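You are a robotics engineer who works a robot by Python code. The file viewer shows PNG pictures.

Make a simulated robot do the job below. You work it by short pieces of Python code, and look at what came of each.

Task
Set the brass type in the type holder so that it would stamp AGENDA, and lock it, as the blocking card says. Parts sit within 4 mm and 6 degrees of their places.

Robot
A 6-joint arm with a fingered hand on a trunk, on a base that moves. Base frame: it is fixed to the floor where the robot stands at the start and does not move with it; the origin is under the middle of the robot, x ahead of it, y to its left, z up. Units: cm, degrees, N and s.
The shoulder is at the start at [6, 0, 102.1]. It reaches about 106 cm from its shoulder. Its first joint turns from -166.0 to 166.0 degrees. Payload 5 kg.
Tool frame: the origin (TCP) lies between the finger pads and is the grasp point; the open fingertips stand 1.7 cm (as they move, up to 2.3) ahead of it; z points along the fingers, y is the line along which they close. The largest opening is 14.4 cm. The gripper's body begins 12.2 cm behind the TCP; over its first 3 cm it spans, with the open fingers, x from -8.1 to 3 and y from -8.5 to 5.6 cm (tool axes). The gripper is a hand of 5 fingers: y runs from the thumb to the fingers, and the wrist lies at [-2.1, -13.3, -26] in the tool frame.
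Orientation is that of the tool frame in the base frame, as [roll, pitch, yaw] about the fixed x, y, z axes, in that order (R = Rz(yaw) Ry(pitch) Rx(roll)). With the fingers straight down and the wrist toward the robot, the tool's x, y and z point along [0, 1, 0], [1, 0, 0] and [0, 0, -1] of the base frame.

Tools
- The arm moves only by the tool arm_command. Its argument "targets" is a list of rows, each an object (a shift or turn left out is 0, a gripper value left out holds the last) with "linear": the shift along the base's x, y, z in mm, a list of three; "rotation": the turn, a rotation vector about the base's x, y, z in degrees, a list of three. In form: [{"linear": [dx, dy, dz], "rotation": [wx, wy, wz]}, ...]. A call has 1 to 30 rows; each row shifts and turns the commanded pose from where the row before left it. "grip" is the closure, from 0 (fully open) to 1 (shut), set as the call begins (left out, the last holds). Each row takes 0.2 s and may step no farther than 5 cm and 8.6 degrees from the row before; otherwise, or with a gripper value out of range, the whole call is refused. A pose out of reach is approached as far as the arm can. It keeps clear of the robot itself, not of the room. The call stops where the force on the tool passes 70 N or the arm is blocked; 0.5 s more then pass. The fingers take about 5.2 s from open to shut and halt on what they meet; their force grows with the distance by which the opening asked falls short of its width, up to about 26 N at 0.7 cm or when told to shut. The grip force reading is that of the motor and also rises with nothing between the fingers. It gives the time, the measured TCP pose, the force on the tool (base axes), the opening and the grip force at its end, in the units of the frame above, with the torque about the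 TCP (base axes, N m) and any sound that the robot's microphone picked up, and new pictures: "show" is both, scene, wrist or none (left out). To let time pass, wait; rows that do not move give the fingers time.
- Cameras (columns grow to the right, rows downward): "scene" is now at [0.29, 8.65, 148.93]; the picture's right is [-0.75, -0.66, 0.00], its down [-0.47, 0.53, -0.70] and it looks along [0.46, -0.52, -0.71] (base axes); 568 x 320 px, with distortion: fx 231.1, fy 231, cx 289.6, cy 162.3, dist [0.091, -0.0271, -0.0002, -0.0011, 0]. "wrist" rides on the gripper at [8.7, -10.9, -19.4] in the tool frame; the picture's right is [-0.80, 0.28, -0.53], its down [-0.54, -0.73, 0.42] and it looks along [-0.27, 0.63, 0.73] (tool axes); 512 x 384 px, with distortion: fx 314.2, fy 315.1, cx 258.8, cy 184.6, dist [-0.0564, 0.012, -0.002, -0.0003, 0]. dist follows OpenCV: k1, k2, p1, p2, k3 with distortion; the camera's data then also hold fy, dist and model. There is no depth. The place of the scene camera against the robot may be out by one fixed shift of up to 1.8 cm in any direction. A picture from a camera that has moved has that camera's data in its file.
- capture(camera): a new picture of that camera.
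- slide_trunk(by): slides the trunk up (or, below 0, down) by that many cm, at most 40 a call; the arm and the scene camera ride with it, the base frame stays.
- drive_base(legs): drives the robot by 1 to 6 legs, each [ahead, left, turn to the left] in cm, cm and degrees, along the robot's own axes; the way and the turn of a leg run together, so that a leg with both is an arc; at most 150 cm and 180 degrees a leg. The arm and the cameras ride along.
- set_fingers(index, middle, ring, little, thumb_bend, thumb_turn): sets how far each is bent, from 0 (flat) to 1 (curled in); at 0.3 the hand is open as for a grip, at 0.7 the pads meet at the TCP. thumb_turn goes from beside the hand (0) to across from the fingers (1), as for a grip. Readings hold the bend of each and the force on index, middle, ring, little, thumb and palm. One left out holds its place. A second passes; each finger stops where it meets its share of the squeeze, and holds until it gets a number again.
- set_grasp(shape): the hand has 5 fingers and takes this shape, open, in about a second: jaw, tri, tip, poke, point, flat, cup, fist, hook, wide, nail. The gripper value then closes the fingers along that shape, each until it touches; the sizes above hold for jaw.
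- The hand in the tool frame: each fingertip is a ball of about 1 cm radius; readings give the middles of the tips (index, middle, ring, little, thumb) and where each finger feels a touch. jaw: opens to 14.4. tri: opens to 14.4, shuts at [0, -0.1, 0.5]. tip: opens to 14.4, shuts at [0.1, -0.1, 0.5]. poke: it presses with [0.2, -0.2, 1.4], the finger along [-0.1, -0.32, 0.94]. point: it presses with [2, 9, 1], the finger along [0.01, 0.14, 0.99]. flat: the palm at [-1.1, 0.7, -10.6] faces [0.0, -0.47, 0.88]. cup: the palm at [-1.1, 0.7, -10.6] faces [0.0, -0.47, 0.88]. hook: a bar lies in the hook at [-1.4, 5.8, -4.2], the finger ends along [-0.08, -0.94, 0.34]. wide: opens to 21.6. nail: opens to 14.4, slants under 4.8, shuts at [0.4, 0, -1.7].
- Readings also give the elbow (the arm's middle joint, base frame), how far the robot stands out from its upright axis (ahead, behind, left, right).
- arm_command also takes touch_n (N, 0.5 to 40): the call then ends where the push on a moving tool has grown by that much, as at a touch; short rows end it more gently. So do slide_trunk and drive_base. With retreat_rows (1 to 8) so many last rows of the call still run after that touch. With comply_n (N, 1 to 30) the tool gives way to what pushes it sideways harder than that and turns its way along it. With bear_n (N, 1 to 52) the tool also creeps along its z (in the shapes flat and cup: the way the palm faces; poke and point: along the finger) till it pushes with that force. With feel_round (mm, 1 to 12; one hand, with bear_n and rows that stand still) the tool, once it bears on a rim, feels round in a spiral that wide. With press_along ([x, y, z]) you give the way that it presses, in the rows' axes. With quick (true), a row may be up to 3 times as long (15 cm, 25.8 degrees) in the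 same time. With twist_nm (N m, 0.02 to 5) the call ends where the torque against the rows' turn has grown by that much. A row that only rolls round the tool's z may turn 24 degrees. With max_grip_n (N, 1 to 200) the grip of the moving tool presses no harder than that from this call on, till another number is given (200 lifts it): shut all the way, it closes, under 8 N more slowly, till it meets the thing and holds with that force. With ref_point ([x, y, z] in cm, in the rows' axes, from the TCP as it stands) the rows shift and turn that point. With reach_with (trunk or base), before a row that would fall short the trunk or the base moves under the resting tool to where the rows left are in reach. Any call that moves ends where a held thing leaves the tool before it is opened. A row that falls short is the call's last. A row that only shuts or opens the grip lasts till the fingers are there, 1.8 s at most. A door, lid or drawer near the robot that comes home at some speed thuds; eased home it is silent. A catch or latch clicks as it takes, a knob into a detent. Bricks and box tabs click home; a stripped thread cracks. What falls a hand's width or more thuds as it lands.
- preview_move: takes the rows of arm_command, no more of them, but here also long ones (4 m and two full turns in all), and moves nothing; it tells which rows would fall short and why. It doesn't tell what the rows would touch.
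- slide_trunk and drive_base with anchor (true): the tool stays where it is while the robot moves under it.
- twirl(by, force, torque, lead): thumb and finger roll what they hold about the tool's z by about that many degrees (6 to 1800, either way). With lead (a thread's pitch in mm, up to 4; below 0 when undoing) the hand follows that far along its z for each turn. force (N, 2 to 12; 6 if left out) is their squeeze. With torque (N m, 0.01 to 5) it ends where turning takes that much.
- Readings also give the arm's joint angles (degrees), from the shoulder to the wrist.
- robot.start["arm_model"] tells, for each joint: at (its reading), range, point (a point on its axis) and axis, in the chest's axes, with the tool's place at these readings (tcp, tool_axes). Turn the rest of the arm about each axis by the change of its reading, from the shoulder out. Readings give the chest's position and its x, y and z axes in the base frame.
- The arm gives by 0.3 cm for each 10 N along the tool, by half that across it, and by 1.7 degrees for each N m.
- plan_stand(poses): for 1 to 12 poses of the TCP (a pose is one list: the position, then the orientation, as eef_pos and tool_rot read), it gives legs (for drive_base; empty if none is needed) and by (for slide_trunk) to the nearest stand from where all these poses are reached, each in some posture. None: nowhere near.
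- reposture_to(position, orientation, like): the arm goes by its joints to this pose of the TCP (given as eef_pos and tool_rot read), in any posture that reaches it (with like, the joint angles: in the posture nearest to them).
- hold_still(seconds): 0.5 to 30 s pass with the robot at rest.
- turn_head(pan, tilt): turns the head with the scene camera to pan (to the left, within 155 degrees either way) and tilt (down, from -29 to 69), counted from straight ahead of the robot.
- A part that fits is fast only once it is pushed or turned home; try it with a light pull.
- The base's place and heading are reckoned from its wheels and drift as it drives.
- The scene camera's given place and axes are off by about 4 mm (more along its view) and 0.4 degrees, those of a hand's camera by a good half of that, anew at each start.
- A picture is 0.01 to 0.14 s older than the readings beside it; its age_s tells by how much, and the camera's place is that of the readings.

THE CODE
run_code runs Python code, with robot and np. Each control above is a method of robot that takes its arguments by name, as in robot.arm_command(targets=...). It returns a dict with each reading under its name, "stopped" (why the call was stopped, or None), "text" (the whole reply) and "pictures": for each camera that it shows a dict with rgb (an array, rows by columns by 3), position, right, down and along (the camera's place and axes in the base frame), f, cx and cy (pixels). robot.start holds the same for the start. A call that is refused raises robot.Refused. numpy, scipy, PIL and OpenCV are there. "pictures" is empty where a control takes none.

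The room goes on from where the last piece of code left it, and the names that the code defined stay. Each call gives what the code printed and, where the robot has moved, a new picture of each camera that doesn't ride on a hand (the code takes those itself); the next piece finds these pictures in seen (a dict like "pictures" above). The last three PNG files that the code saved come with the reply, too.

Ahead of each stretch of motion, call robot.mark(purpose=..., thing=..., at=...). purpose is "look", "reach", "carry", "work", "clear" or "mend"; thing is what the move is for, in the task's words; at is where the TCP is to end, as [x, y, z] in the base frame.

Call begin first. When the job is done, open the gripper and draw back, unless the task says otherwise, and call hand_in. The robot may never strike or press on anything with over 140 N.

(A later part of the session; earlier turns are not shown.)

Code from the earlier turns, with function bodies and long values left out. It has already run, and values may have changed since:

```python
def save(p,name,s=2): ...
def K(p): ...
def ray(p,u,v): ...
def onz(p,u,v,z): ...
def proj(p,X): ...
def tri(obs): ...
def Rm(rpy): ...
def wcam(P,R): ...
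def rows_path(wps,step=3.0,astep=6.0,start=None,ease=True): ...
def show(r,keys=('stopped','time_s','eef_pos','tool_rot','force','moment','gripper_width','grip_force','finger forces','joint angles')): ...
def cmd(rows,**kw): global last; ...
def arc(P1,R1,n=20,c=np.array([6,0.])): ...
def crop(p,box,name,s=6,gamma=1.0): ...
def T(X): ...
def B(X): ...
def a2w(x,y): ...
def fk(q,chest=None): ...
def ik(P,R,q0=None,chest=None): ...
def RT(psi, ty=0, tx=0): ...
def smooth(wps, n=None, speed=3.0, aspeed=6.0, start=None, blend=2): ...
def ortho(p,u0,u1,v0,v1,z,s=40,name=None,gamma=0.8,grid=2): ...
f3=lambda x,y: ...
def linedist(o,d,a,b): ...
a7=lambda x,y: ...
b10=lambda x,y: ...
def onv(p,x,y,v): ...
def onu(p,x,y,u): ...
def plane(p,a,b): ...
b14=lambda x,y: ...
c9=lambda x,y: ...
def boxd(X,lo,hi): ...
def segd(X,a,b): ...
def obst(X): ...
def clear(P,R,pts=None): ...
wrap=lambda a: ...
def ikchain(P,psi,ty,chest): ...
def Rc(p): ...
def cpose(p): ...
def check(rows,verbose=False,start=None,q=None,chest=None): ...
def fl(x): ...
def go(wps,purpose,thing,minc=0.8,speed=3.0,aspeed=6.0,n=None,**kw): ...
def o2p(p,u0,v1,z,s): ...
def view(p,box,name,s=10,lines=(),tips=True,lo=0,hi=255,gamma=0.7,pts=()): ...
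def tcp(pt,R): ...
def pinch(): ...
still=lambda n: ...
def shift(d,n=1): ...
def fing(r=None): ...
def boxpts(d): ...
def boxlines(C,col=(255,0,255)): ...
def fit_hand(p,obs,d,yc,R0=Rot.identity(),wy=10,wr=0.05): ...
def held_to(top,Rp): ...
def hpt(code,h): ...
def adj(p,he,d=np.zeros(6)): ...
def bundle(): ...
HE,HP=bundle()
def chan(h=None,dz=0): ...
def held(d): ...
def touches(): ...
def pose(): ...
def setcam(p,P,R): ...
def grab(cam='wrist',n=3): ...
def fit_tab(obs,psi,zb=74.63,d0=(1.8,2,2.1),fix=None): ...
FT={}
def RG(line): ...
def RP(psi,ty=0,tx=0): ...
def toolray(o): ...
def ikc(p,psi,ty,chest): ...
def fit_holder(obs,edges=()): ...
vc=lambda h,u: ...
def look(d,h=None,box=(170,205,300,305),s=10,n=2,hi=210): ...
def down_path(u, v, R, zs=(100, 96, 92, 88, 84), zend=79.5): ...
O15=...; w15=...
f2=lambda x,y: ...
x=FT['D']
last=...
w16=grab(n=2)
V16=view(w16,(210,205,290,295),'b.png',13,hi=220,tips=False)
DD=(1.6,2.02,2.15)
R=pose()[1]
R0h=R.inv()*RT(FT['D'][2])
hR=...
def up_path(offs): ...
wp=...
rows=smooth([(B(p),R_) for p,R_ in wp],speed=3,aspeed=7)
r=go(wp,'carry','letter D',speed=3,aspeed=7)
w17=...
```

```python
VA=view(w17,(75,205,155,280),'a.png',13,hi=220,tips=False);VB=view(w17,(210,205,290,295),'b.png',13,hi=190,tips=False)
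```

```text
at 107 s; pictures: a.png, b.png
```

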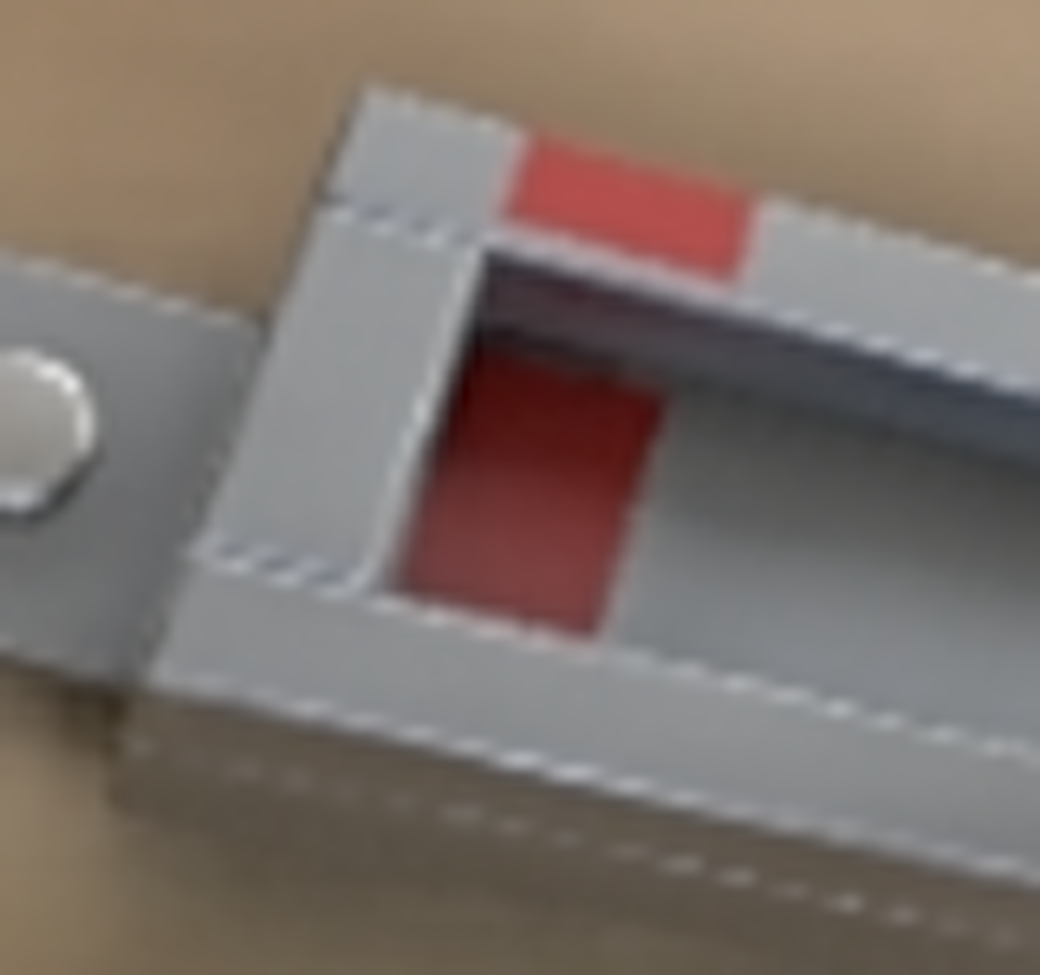

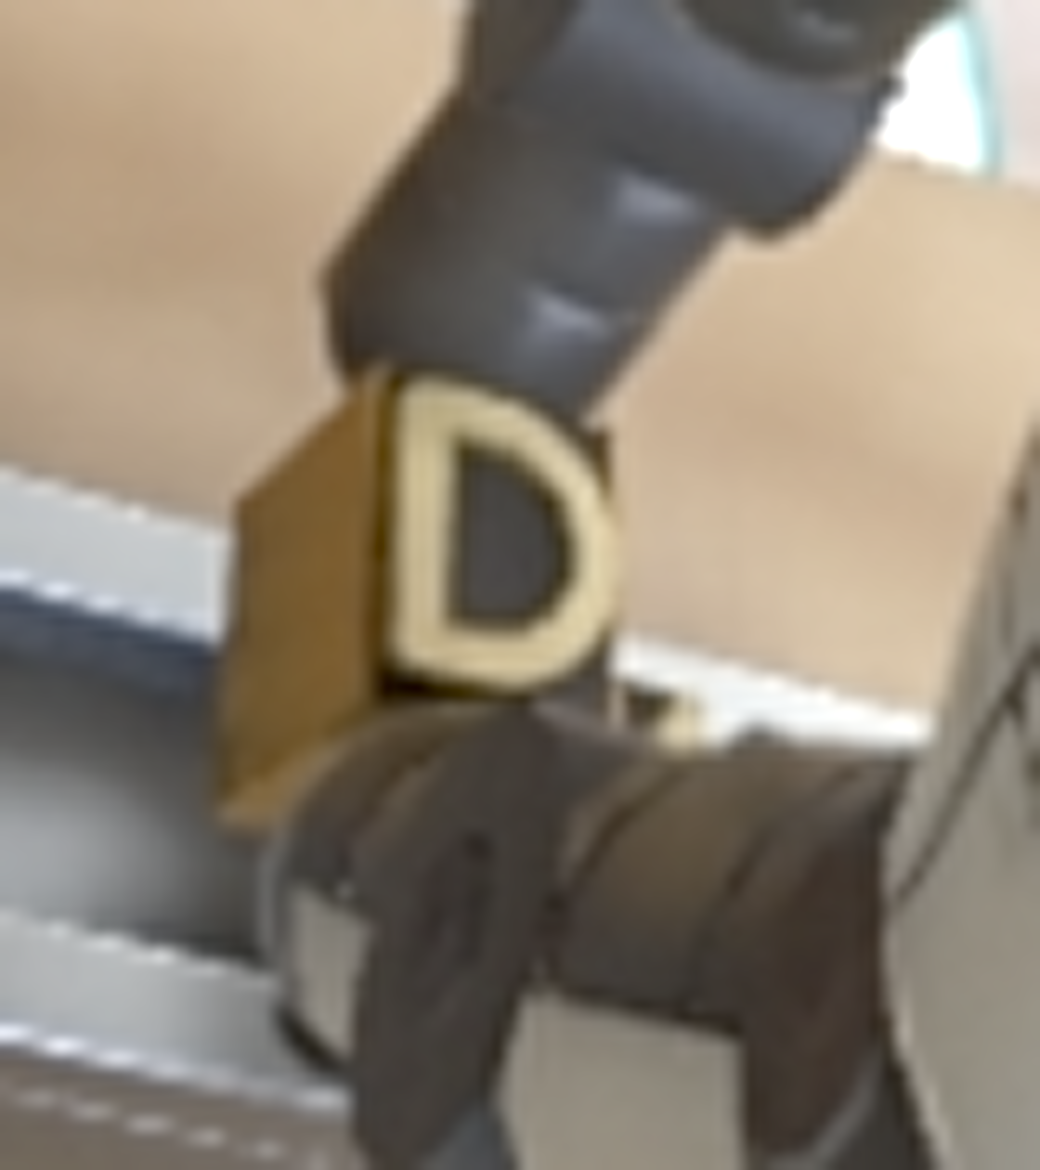

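```python
h=fit_holder([('RoNot',VA(365,80)),('RoFot',VA(142,688)),('RiNit',VA(487,252)),('RiFit',VA(383,592)),('RoFob',VA(105,795))],[('Nit',VB(200,638)),('Fit',VB(240,962)),('Not',VB(220,525)),('Fot',VB(330,1105))])
hp,hR,C=fit_hand(w17,{0:VB(385,358),1:VB(615,425),2:VB(612,745),3:VB(372,692),7:VB(212,820),4:VB(235,500)},DD,0.15,hR)
print('A corner NR',T(onz(*VB(618,680),77.37)).round(2),'spacer NR',T(onz(*VB(757,726),77.2)).round(2))
aR=hpt('LiNit',h)[0]+3.92;print(aR)
uD=aR+0.28+0.8
r=go([held_to((uD,vc(h,uD),78.85),RT(-180+h[2]))],'carry','letter D',speed=0.9,aspeed=2,touch_n=4);fing();print(T(held(DD)).round(2)[[4,7,5]])
w18,V18=look(DD,h,(160,215,290,305),10,n=4)
```

```text
holder [ 4.160e+00  4.168e+01 -2.000e-02] rms 0.42 LiNit [-3.28 40.61 76.38] LiFit [-3.28 42.75 76.38]
in hand [ 0.56  0.18  0.16  1.26 -1.66 -1.  ] res [-0.3  0.4  0.6 -0.1  0.6  0.  -0.5 -0.1 -0.2 -0.4 -0.3  0.2  0.1  0.1
 -0.1 -0.1]
A corner NR [-0.52 40.63 77.37] spacer NR [-1.72 40.62 77.2 ]
0.6397787845725951
rows 5 worst (4.9, 'card', 'wrist', 4) end (4.9, 'card', 'wrist') [ 46  33   0 102 -34 104 153]
{'stopped': None, 'time_s': 108.4, 'eef_pos': [34.63, -24.22, 78.99], 'tool_rot': [176.9, -4.6, -140.0], 'force': [-0.5, -0.3, -1.0], 'moment': [-0.03, 0.03, -0.03], 'gripper_width': 2.26, 'grip_force': 6.7, 'finger forces': [6.4, 0.0, 0.0, 0.0, 6.4, 0.1], 'joint angles': [46.5, 32.6, 0.0, 101.5, -34.0, 104.0, 153.0]}
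t 108.4 w 2.26 gf 6.7 [0.64, 1.0, 1.0, 1.0, 0.66, 1.0] [6.4, 0.0, 0.0, 0.0, 6.4, 0.1] [0.93, 1.89, 0.72] [-1.24, -0.29, -8.29] [-0.08, -1.68, 0.4] [[0.76, 1.2, 0.53], None, None, None, [0.2, -0.78, 0.51]]
[[ 2.35 40.87 76.68]
 [ 2.36 42.89 76.7 ]
 [ 0.75 40.88 76.69]]
at 108 s; pictures: scene, a.png, b.png
```

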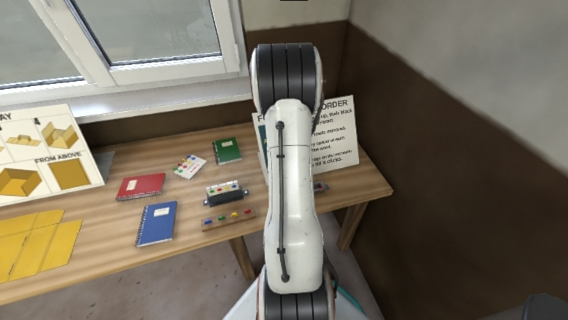

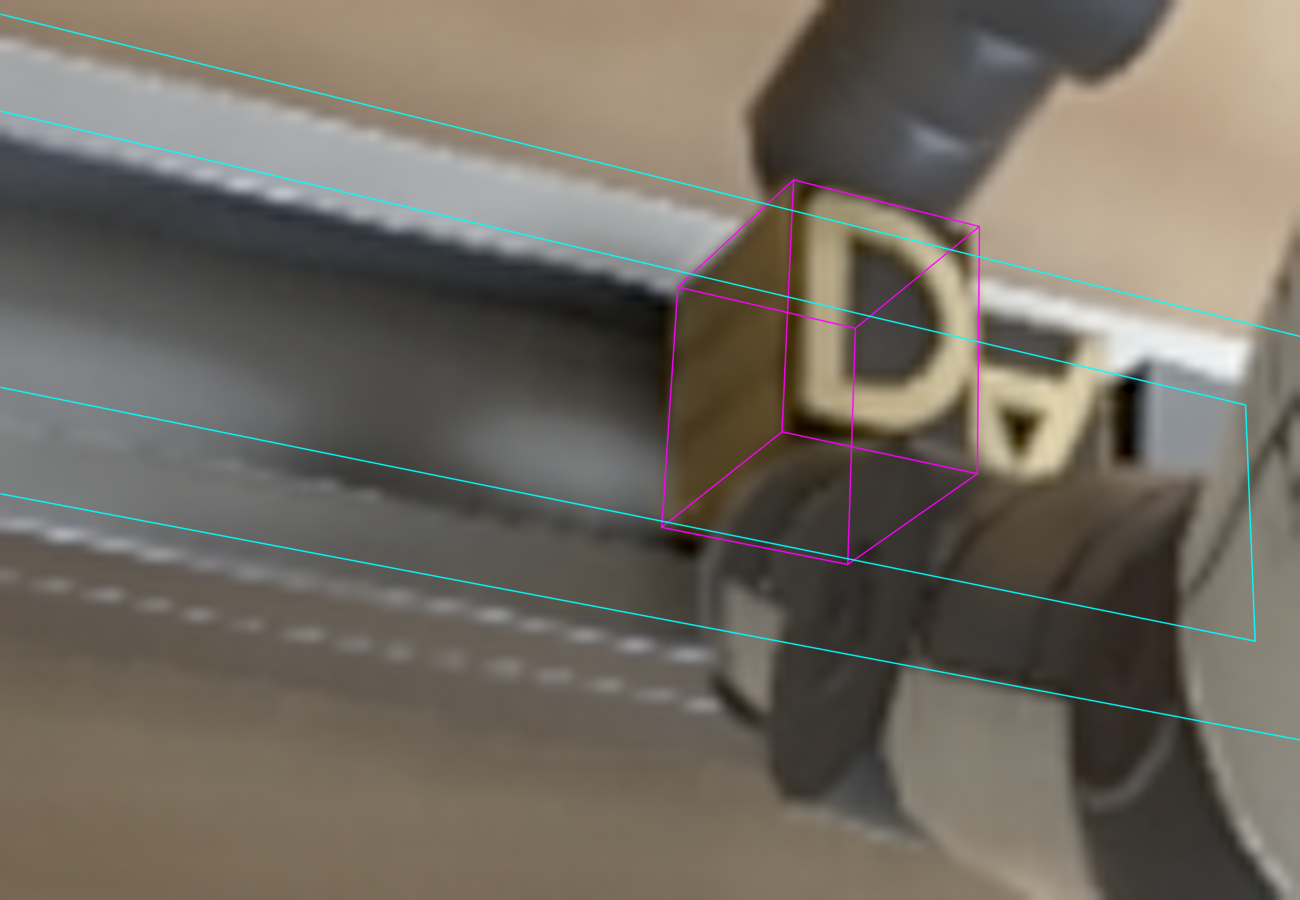

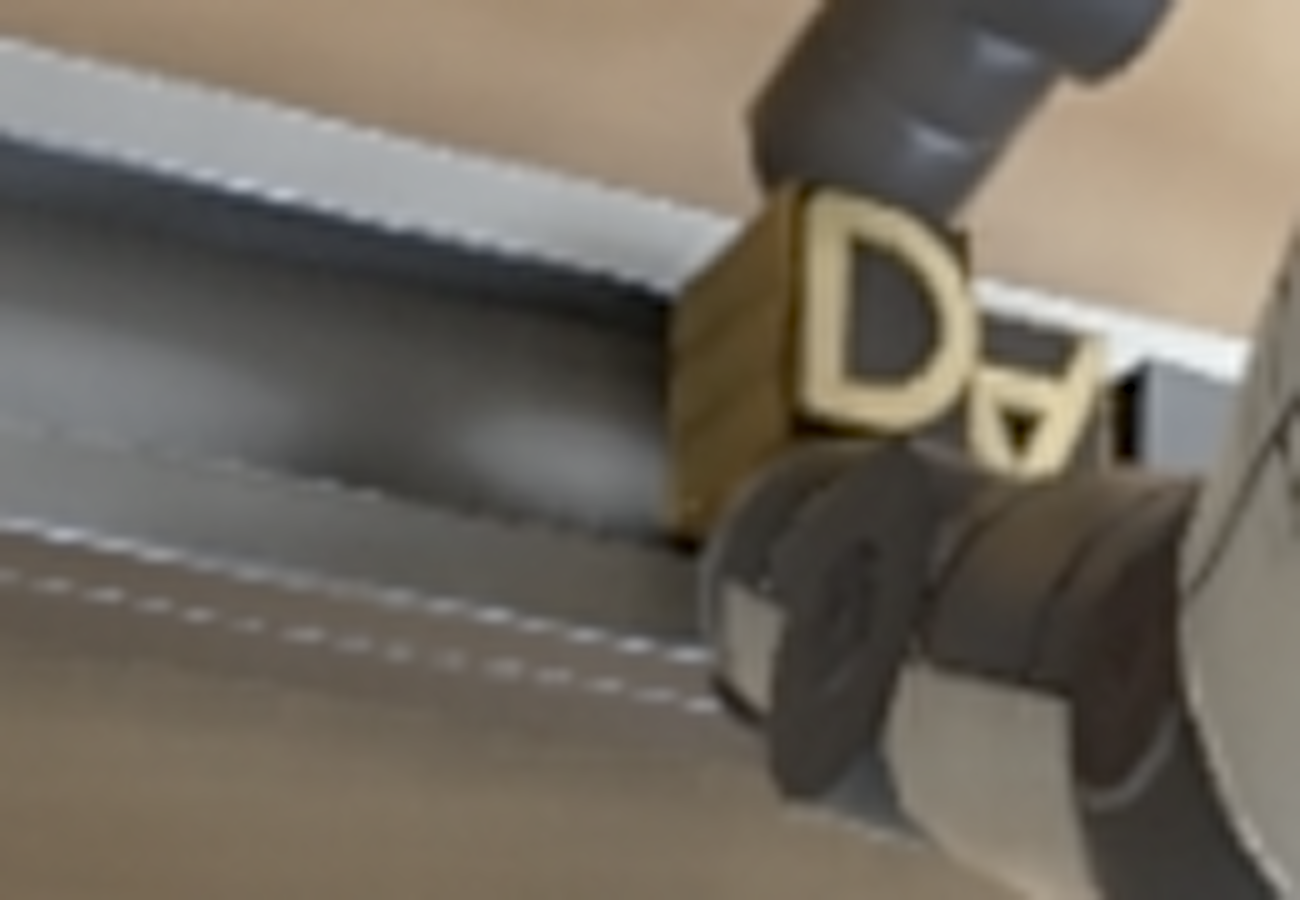

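```python
def lateral(Vv,near,far,d):
    n=T(onz(*Vv(*near),76.38));f=T(onz(*Vv(*far),76.38));c=T(held(d))[4:].mean(0)
    print('rim',n.round(2),f.round(2),'foot',c.round(2));return (n[1]+f[1])/2-c[1]
dv=lateral(V18,(660,297),(660,538),DD);print(dv,'A left',T(onz(*V18(1112,340),77.37)).round(2))
robot.mark(purpose='carry',thing='letter D',at=fl(pose()[0]+B([0,dv,-.8])))
r=cmd(shift([0,dv,-.1])+shift([0,0,-.8],7),touch_n=3);fing();touches();print(T(held(DD)).round(2)[[4,7]])
w18,V18=look(DD,h,(160,215,290,305),10,n=2)
```

```text
rim [ 2.37 40.85 76.38] [ 2.23 42.85 76.38] foot [ 1.56 41.89 76.7 ]
-0.034627087298041204 A left [-1.31 40.8  77.37]
{'stopped': None, 'time_s': 110.3, 'eef_pos': [34.51, -24.16, 78.17], 'tool_rot': [176.9, -4.6, -140.0], 'force': [0.9, -0.2, -0.5], 'moment': [-0.01, -0.03, 0.0], 'gripper_width': 2.26, 'grip_force': 6.1, 'finger forces': [6.4, 0.0, 0.0, 0.0, 6.5, 0.0], 'joint angles': [46.6, 33.4, 0.0, 101.5, -33.5, 102.9, 153.4]}
t 110.3 w 2.26 gf 6.1 [0.64, 1.0, 1.0, 1.0, 0.66, 1.0] [6.4, 0.0, 0.0, 0.0, 6.5, 0.0] [0.93, 1.89, 0.72] [-1.24, -0.29, -8.29] [-0.08, -1.68, 0.4] [[0.79, 1.16, 0.65], None, None, None, [0.2, -0.83, 0.46]]
touch at [[1.67, 40.79, 77.61], None, None, None, [1.67, 42.87, 77.65]]
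[[ 2.49 40.83 75.87]
 [ 2.5  42.85 75.88]]
at 110 s; pictures: scene, a.png, b.png
```

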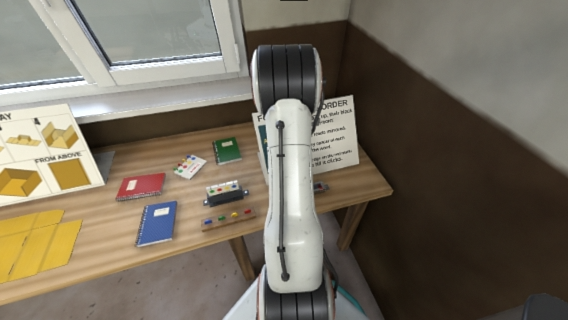

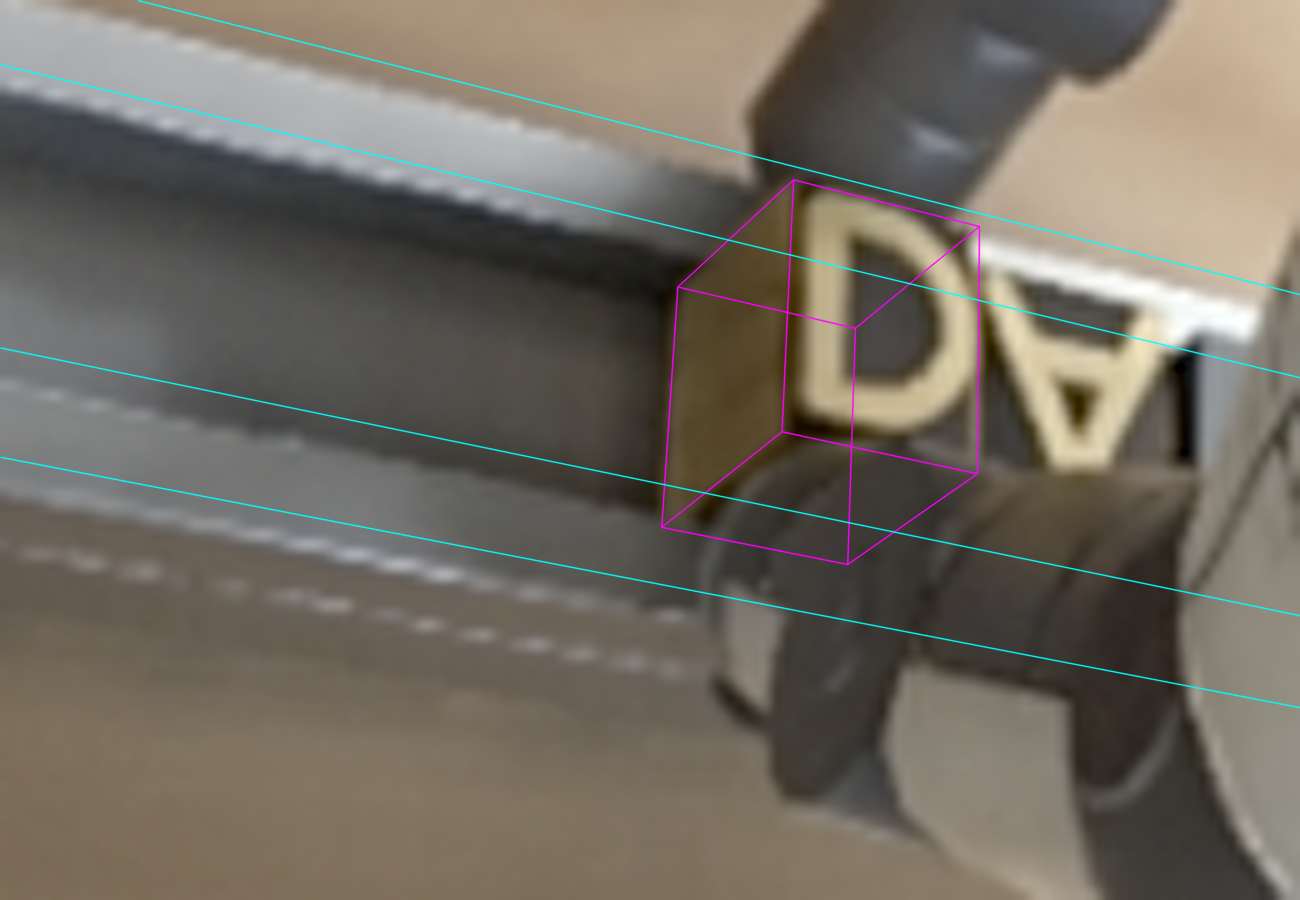

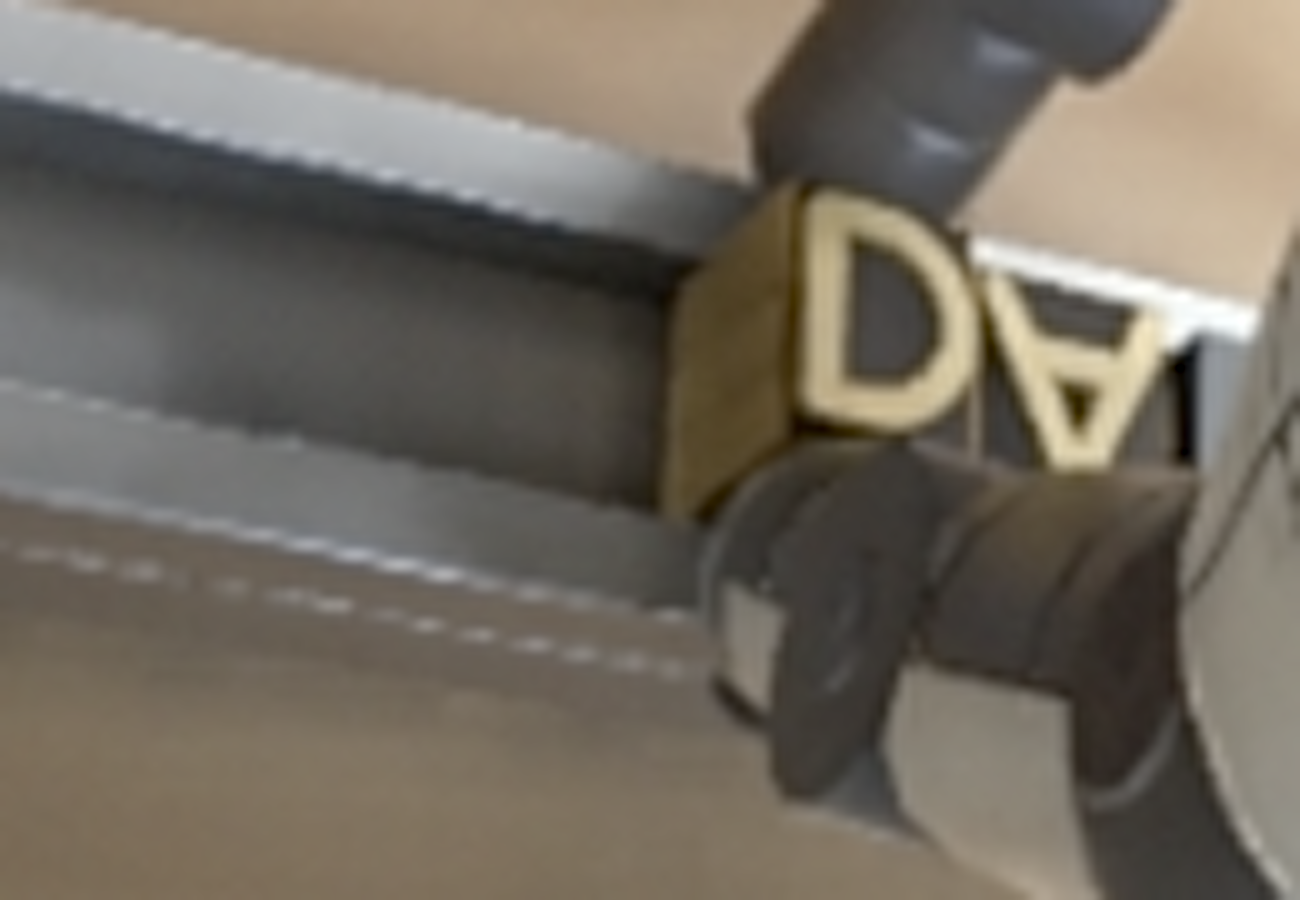

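```python
r=cmd(shift([-.05,0,-.2],2),touch_n=3)
robot.mark(purpose='clear',thing='letter D',at=fl(pose()[0]))
last=robot.set_fingers(index=0.59,thumb_bend=0.64);fing();touches()
w19,V19=look(None,None,(200,205,300,305),11,n=2);VA=view(w19,(45,190,145,280),'a.png',11,hi=220,tips=False)
```

```text
{'stopped': "stopped in row 2: the force on the tool changed by as much as was asked; the commanded pose now lies on the row's line, as far along as the tool got", 'time_s': 112.2, 'eef_pos': [34.61, -24.08, 78.11], 'tool_rot': [176.9, -4.6, -139.9], 'force': [-0.1, 0.1, -0.8], 'moment': [-0.05, -0.01, -0.01], 'gripper_width': 2.26, 'grip_force': 6.1, 'finger forces': [6.2, 0.0, 0.0, 0.0, 6.4, 0.1], 'joint angles': [46.5, 33.3, 0.0, 101.6, -33.4, 102.7, 153.6]}
t 113.3 w 3.73 gf 0.0 [0.59, 1.0, 1.0, 1.0, 0.64, 1.0] [0.1, 0.0, 0.0, 0.0, 0.1, 0.0] [0.95, 2.91, 0.55] [-1.24, -0.29, -8.29] [0.03, -2.25, 0.48] None
touch at []
at 113 s; pictures: scene, b.png, a.png
```

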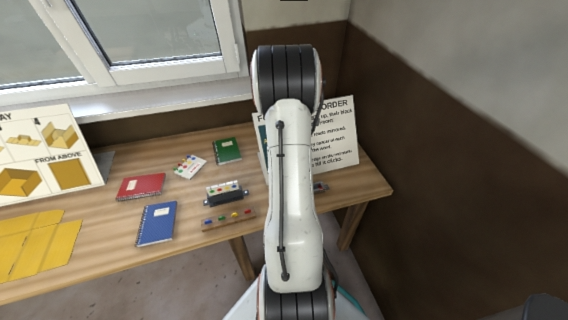

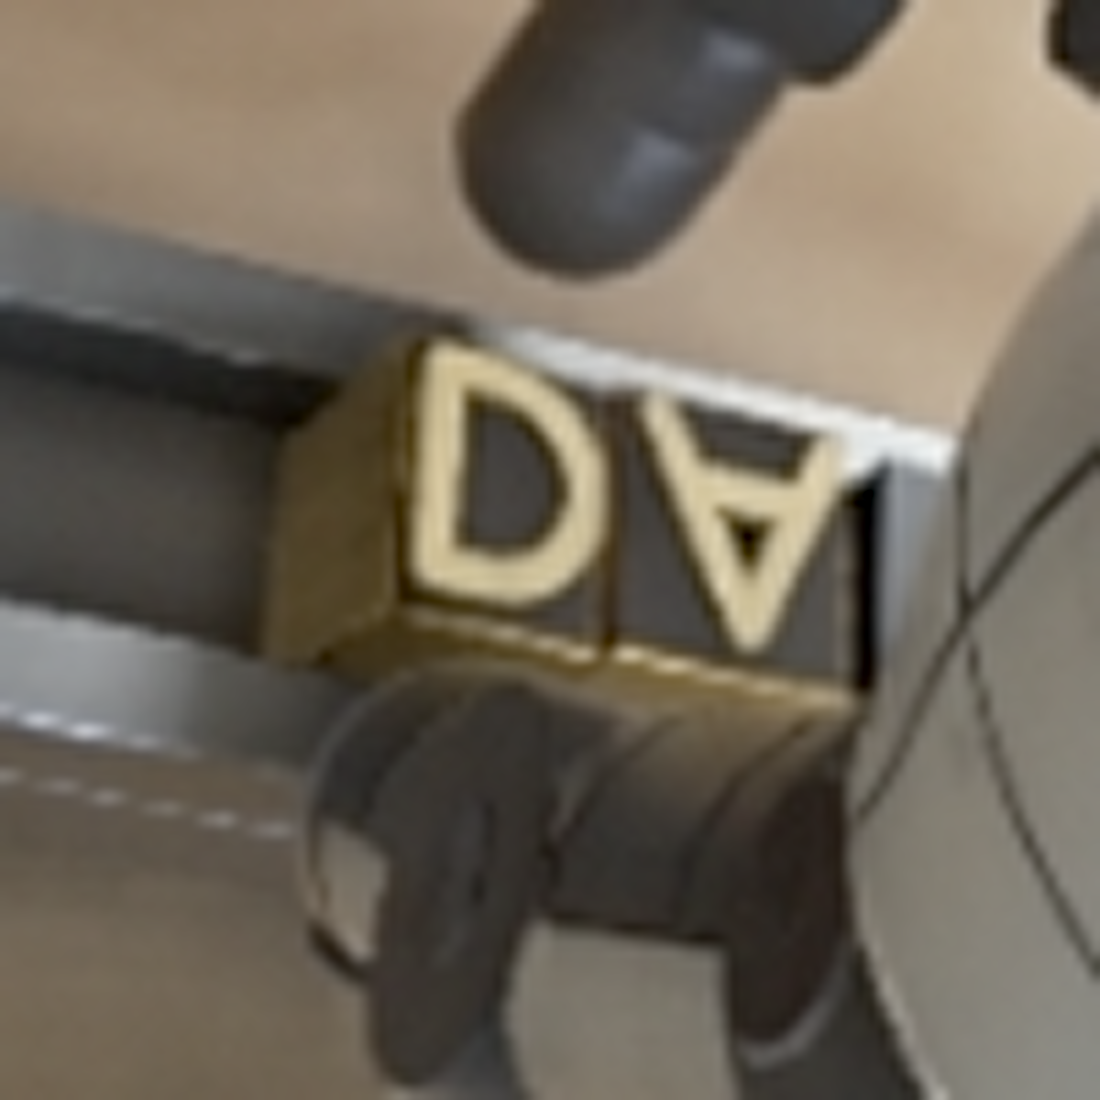

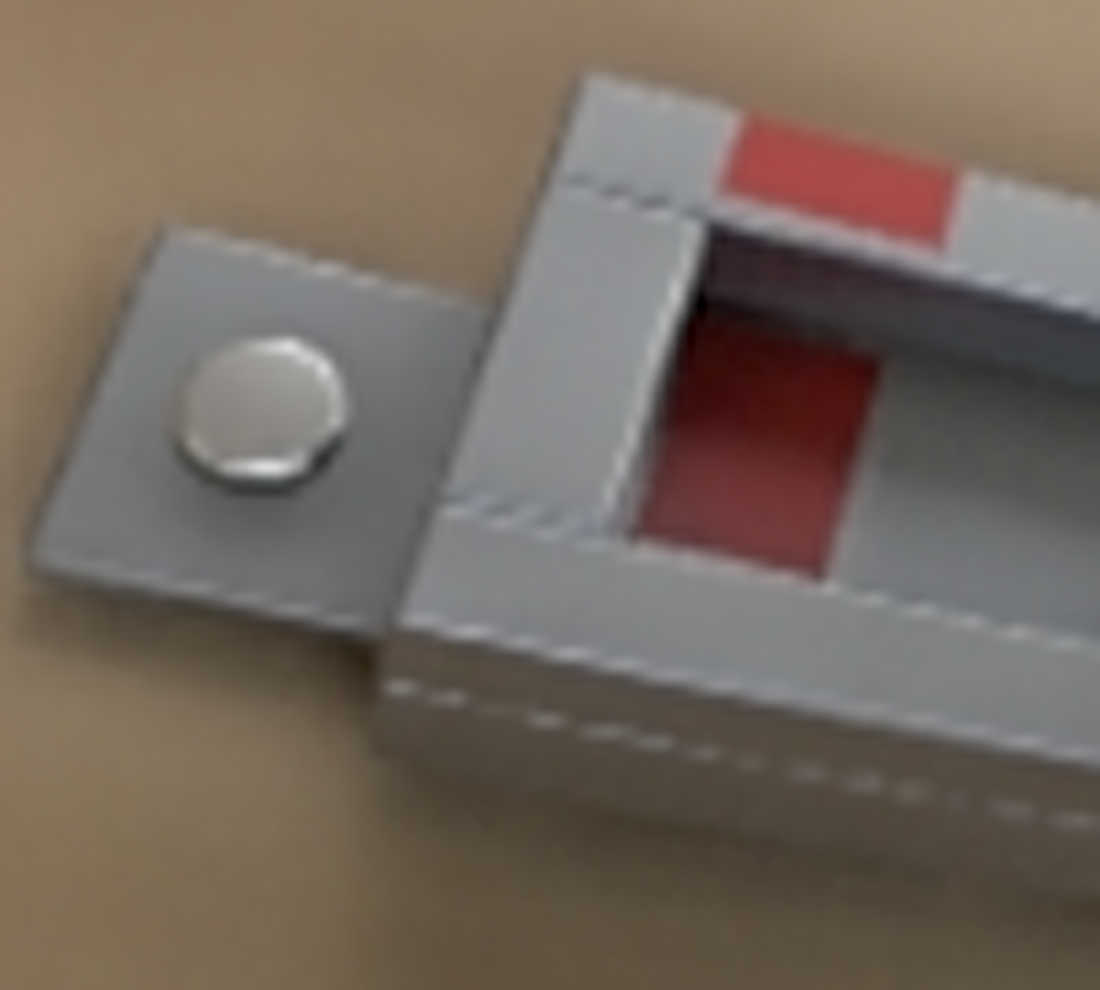

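```python
h=fit_holder([('RoNot',VA(585,68)),('RoFot',VA(392,625)),('RiNit',VA(708,225)),('RiFit',VA(615,535)),('RoFob',VA(370,735))],[('Nit',V19(300,378)),('Fit',V19(250,650)),('Not',V19(330,285)),('Fot',V19(280,772))])
Rend=hpt('RiNit',h)[0]
print([fl(T(onz(*V19(*xy),77.37))-[Rend,0,0]) for xy in[(415,335),(392,608),(602,652),(612,650),(855,700),(845,440)]],'foot',T(onz(*V19(277,437),75.2))[0]-Rend,'red',[round(T(onz(*VA(*xy),76.38))[0]-Rend,2) for xy in[(718,192),(940,250)]])
LINE=(0.95,3.62,0.24);PIN=np.array([0.48,0.0,.53])
x=FT['N']
for ty in(-2,0,2,4):
    R=RP(x[2],ty);print(ty,clear(B(tcp((x[0],x[1],76.5),R)),R))
R=RP(x[2],1);P,R1=pose();Pt=T(P)
wp=[(Pt+[0,0,5],R1),((4,58,101),RP(-125,3)),((6,69,103),RP(-80,2))]+down_path(x[0],x[1],R,zs=(100,94,88,84))
r=go(wp,'reach','letter N',speed=3.3,aspeed=7.5)
if r:
    fing();print(pinch());w20=grab(n=4);crop(w20,(0,0,512,384),'w.png',2,0.7);ortho(w20,-5,13,70,84,76.8,80,'a.png',0.7,1);O20=o2p(w20,-5,84,76.8,80)
```

```text
holder [ 4.24 41.69 -0.24] rms 0.54 LiNit [-3.21 40.65 76.38] LiFit [-3.2  42.79 76.38]
[[-9.31, 40.63, 77.37], [-9.24, 42.66, 77.37], [-10.84, 42.66, 77.37], [-10.92, 42.63, 77.37], [-12.88, 42.62, 77.37], [-12.86, 40.62, 77.37]] foot -9.204746733527385 red [np.float64(0.01), np.float64(-1.37)]
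-2 (0.9, 'sill', 'cam')
0 (1.5, 'sill', 'cam')
2 (1.6, 'card', 'wrist')
4 (1.1, 'card', 'wrist')
100 [2.6 0. ]; 94 [2.6 0. ]; 88 [2.6 0. ]; 84 [2.6 0. ]; 
rows 28 worst (1.7, 'card', 'load', 13) end (3.6, 'card', 'flange') [ 39  49   0  70 -63  56  76]
{'stopped': None, 'time_s': 119.9, 'eef_pos': [61.95, -50.8, 80.08], 'tool_rot': [176.6, -1.5, -9.2], 'force': [-0.2, 0.1, 0.3], 'moment': [0.03, 0.02, 0.0], 'gripper_width': 3.79, 'grip_force': 0.0, 'finger forces': [0.0, 0.1, 0.0, 0.0, 0.1, 0.0], 'joint angles': [39.1, 49.5, 0.0, 69.9, -62.9, 55.8, 75.2]}
t 119.9 w 3.79 gf 0.0 [0.59, 1.0, 1.0, 1.0, 0.64, 1.0] [0.0, 0.1, 0.0, 0.0, 0.1, 0.0] [0.78, 3.03, 0.5] [-1.24, -0.29, -8.29] [0.03, -2.25, 0.48] None
[ 8.05 80.12 79.65]
at 120 s; pictures: scene, w.png, a.png
```

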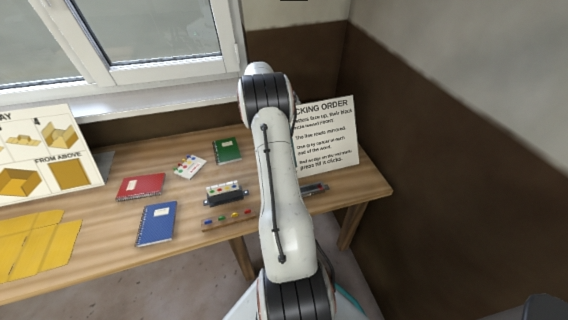

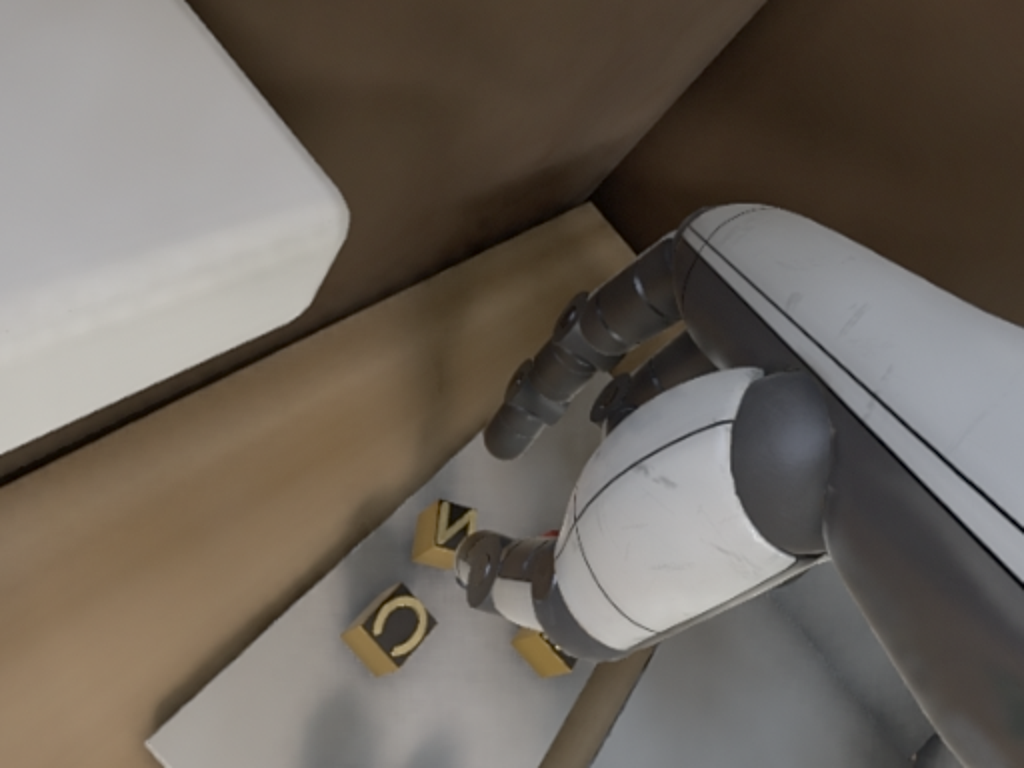

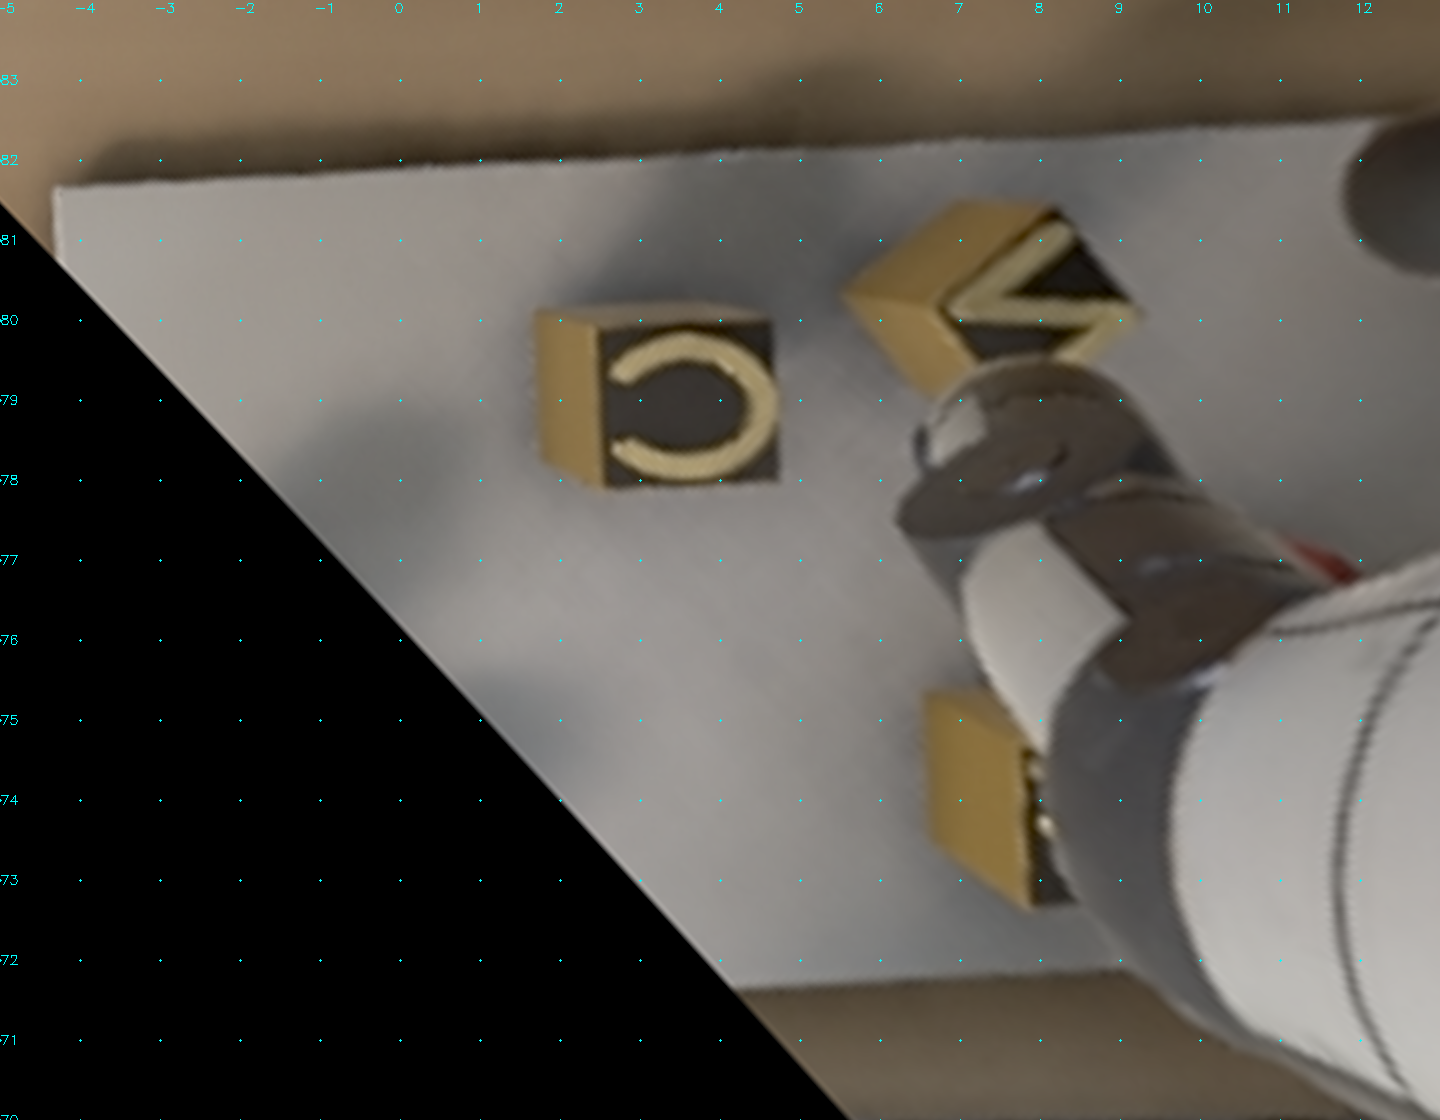

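```python
DN=(1.65,2.02,2.15)
x=FT['N']=fit_tab({0:O20(1058,203),1:O20(1146,313),3:O20(936,308),7:O20(838,294),4:O20(960,198)},-51,d0=DN,fix=[2,5,5])
R=RP(x[2],1.5)
r=go([(tcp((x[0],x[1],76.55),R),R)],'reach','letter N',speed=0.7,aspeed=3,touch_n=4);fing();touches();print(pinch())
def close():
    global last
    last=robot.set_fingers(index=0.73,thumb_bend=0.665);fing()
    if last['finger forces'][0]<3: last=robot.hold_still(seconds=0.7);fing()
    touches()
if not r['stopped']: close()
w21=grab(n=2);VB=view(w21,(210,205,290,295),'b.png',13,hi=200,tips=False)
```

```text
u,v,psi,w,l,h [  7.99  80.13 -50.97   1.73   2.05   2.18] rms 0.27
rows 7 worst (1.8, 'card', 'wrist', 6) end (1.8, 'card', 'wrist') [ 39  52   0  71 -64  53  79]
{'stopped': None, 'time_s': 121.7, 'eef_pos': [62.14, -50.66, 77.02], 'tool_rot': [176.9, -2.2, -8.8], 'force': [0.4, 0.2, 0.8], 'moment': [0.04, 0.01, 0.01], 'gripper_width': 3.79, 'grip_force': 0.1, 'finger forces': [0.0, 0.0, 0.1, 0.1, 0.9, 0.0], 'joint angles': [39.3, 51.7, 0.0, 70.8, -63.9, 52.3, 79.3]}
t 121.7 w 3.79 gf 0.1 [0.59, 1.0, 1.0, 1.0, 0.64, 1.0] [0.0, 0.0, 0.1, 0.1, 0.9, 0.0] [0.78, 3.03, 0.5] [-1.24, -0.29, -8.29] [0.03, -2.25, 0.48] [None, None, None, None, [0.3, -2.99, -0.2]]
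touch at [None, None, None, None, [5.27, 78.88, 77.01]]
[ 7.94 80.33 76.45]
t 123.0 w 2.55 gf 1.2 [0.69, 1.0, 1.0, 1.0, 0.63, 1.0] [1.1, 0.0, 0.0, 0.0, 0.9, 0.1] [1.01, 1.55, 0.43] [-1.24, -0.29, -8.29] [-0.12, -2.45, 0.44] [[0.74, 0.59, 0.43], None, None, None, [0.23, -1.32, 0.36]]
t 123.7 w 2.34 gf 4.3 [0.69, 1.0, 1.0, 1.0, 0.66, 1.0] [3.8, 0.0, 0.0, 0.0, 4.2, 0.1] [1.01, 1.55, 0.43] [-1.24, -0.29, -8.29] [-0.05, -2.24, 0.5] [[0.69, 0.69, 0.45], None, None, None, [0.19, -1.25, 0.6]]
touch at [[8.35, 80.71, 76.54], None, None, None, [6.8, 79.46, 76.26]]
at 124 s; pictures: scene, b.png
```

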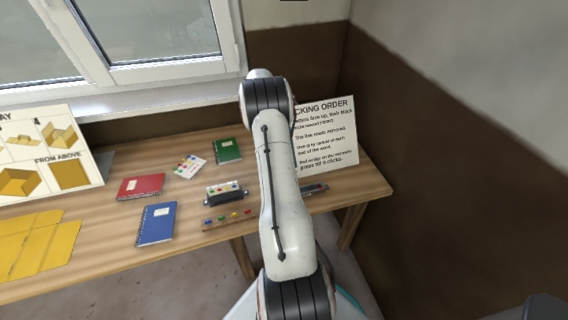

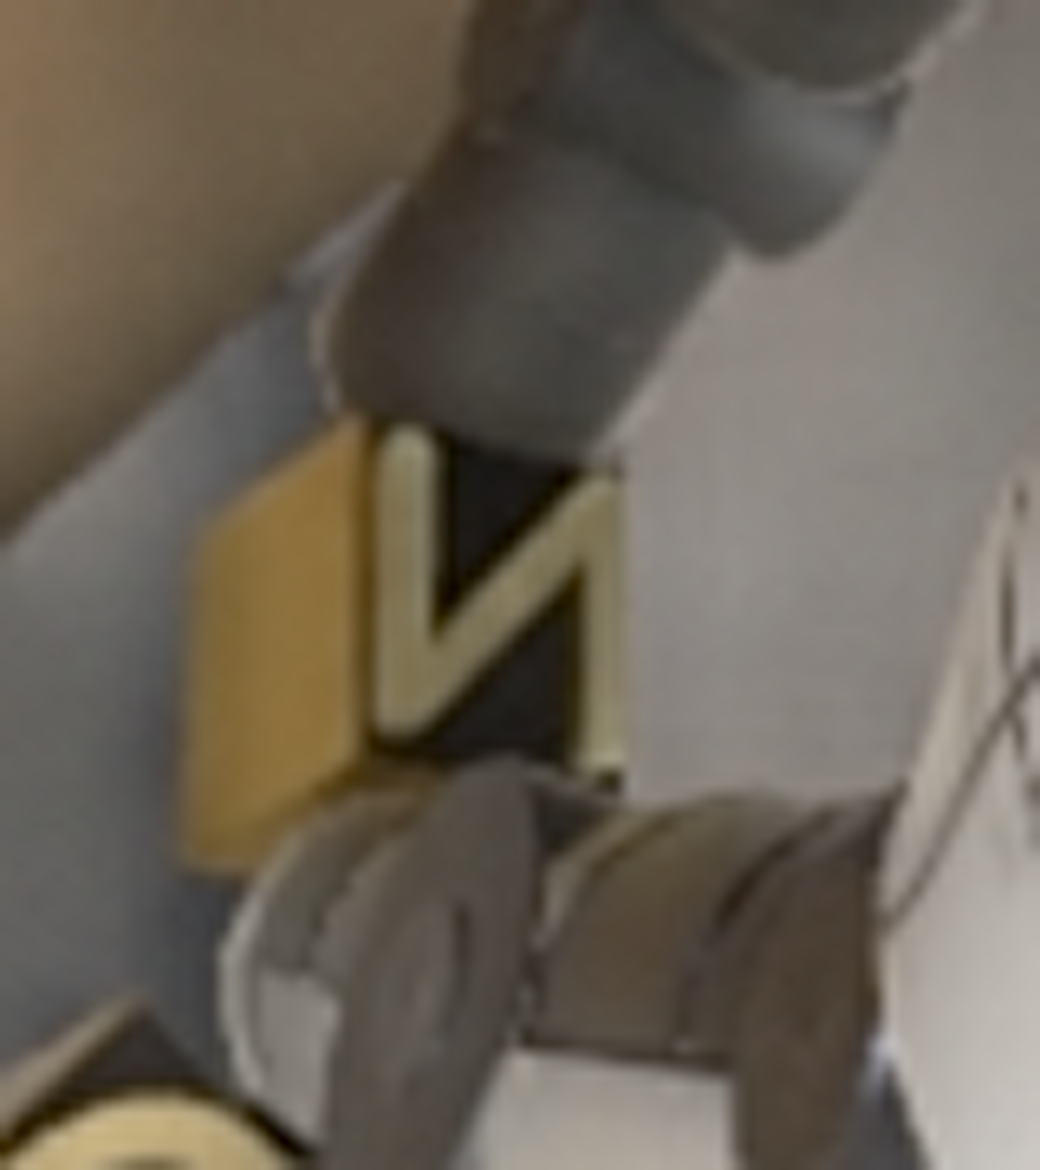

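```python
DN=(1.7,2.02,2.15);R=pose()[1];R0h=R.inv()*RT(FT['N'][2])
hp,hR,C=fit_hand(w21,{0:VB(362,403),1:VB(622,462),2:VB(622,797),3:VB(355,748),7:VB(178,866),4:VB(195,540)},DN,-0.3,R0h)
wp=up_path([(0,3),(0,14),(-1,21)])+[((7,70,103.5),RP(-82,2)),((5,59,102),RP(-125,2)),held_to((3.55,42.4,85),RT(-178)),held_to((3.55,41.8,79.8),RT(-180))]
r=go(wp,'carry','letter N',speed=3.2,aspeed=7.5)
def pics(d,h):
    p=grab(n=4);view(p,(160,205,310,305),'c.png',9,hi=210,lines=boxlines(held(d))+chan(h),tips=False)
    c=np.round(proj(p,B(hpt('RiNit',h)))[0]).astype(int);x0=max(c[0]-38,0);y0=c[1]-22
    VA=view(p,(x0,y0,x0+80,y0+75),'a.png',12,hi=220,tips=False);VB=view(p,(210,205,300,300),'b.png',13,hi=200,tips=False);return p,VA,VB
if r:
    fing();w22,VA,VB=pics(DN,h)
```

```text
in hand [ 0.64 -0.29 -0.17  0.77 -0.07 -3.68] res [-0.1  0.1 -0.2  0.2  0.2  0.1 -0.  -0.2  0.2 -0.1 -0.  -0.1 -0.1  0.
 -0.  -0.2]
rows 28 worst (2.3, 'card', 'load', 14) end (5.7, 'card', 'thumb') [ 50  32   0 101 -34 106 149]
{'stopped': None, 'time_s': 129.7, 'eef_pos': [32.95, -25.17, 79.47], 'tool_rot': [175.6, -2.7, -141.8], 'force': [-0.2, 0.0, -1.1], 'moment': [-0.03, -0.01, -0.02], 'gripper_width': 2.34, 'grip_force': 4.4, 'finger forces': [3.9, 0.0, 0.1, 0.1, 4.0, 0.0], 'joint angles': [49.8, 32.8, 0.0, 100.6, -34.5, 106.6, 149.4]}
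t 129.7 w 2.34 gf 4.4 [0.68, 1.0, 1.0, 1.0, 0.67, 1.0] [3.9, 0.0, 0.1, 0.1, 4.0, 0.0] [1.02, 1.54, 0.48] [-1.24, -0.29, -8.29] [-0.05, -2.24, 0.5] [[0.67, 0.7, 0.43], None, None, None, [0.17, -1.25, 0.52]]
at 130 s; pictures: scene, c.png, a.png, b.png
```

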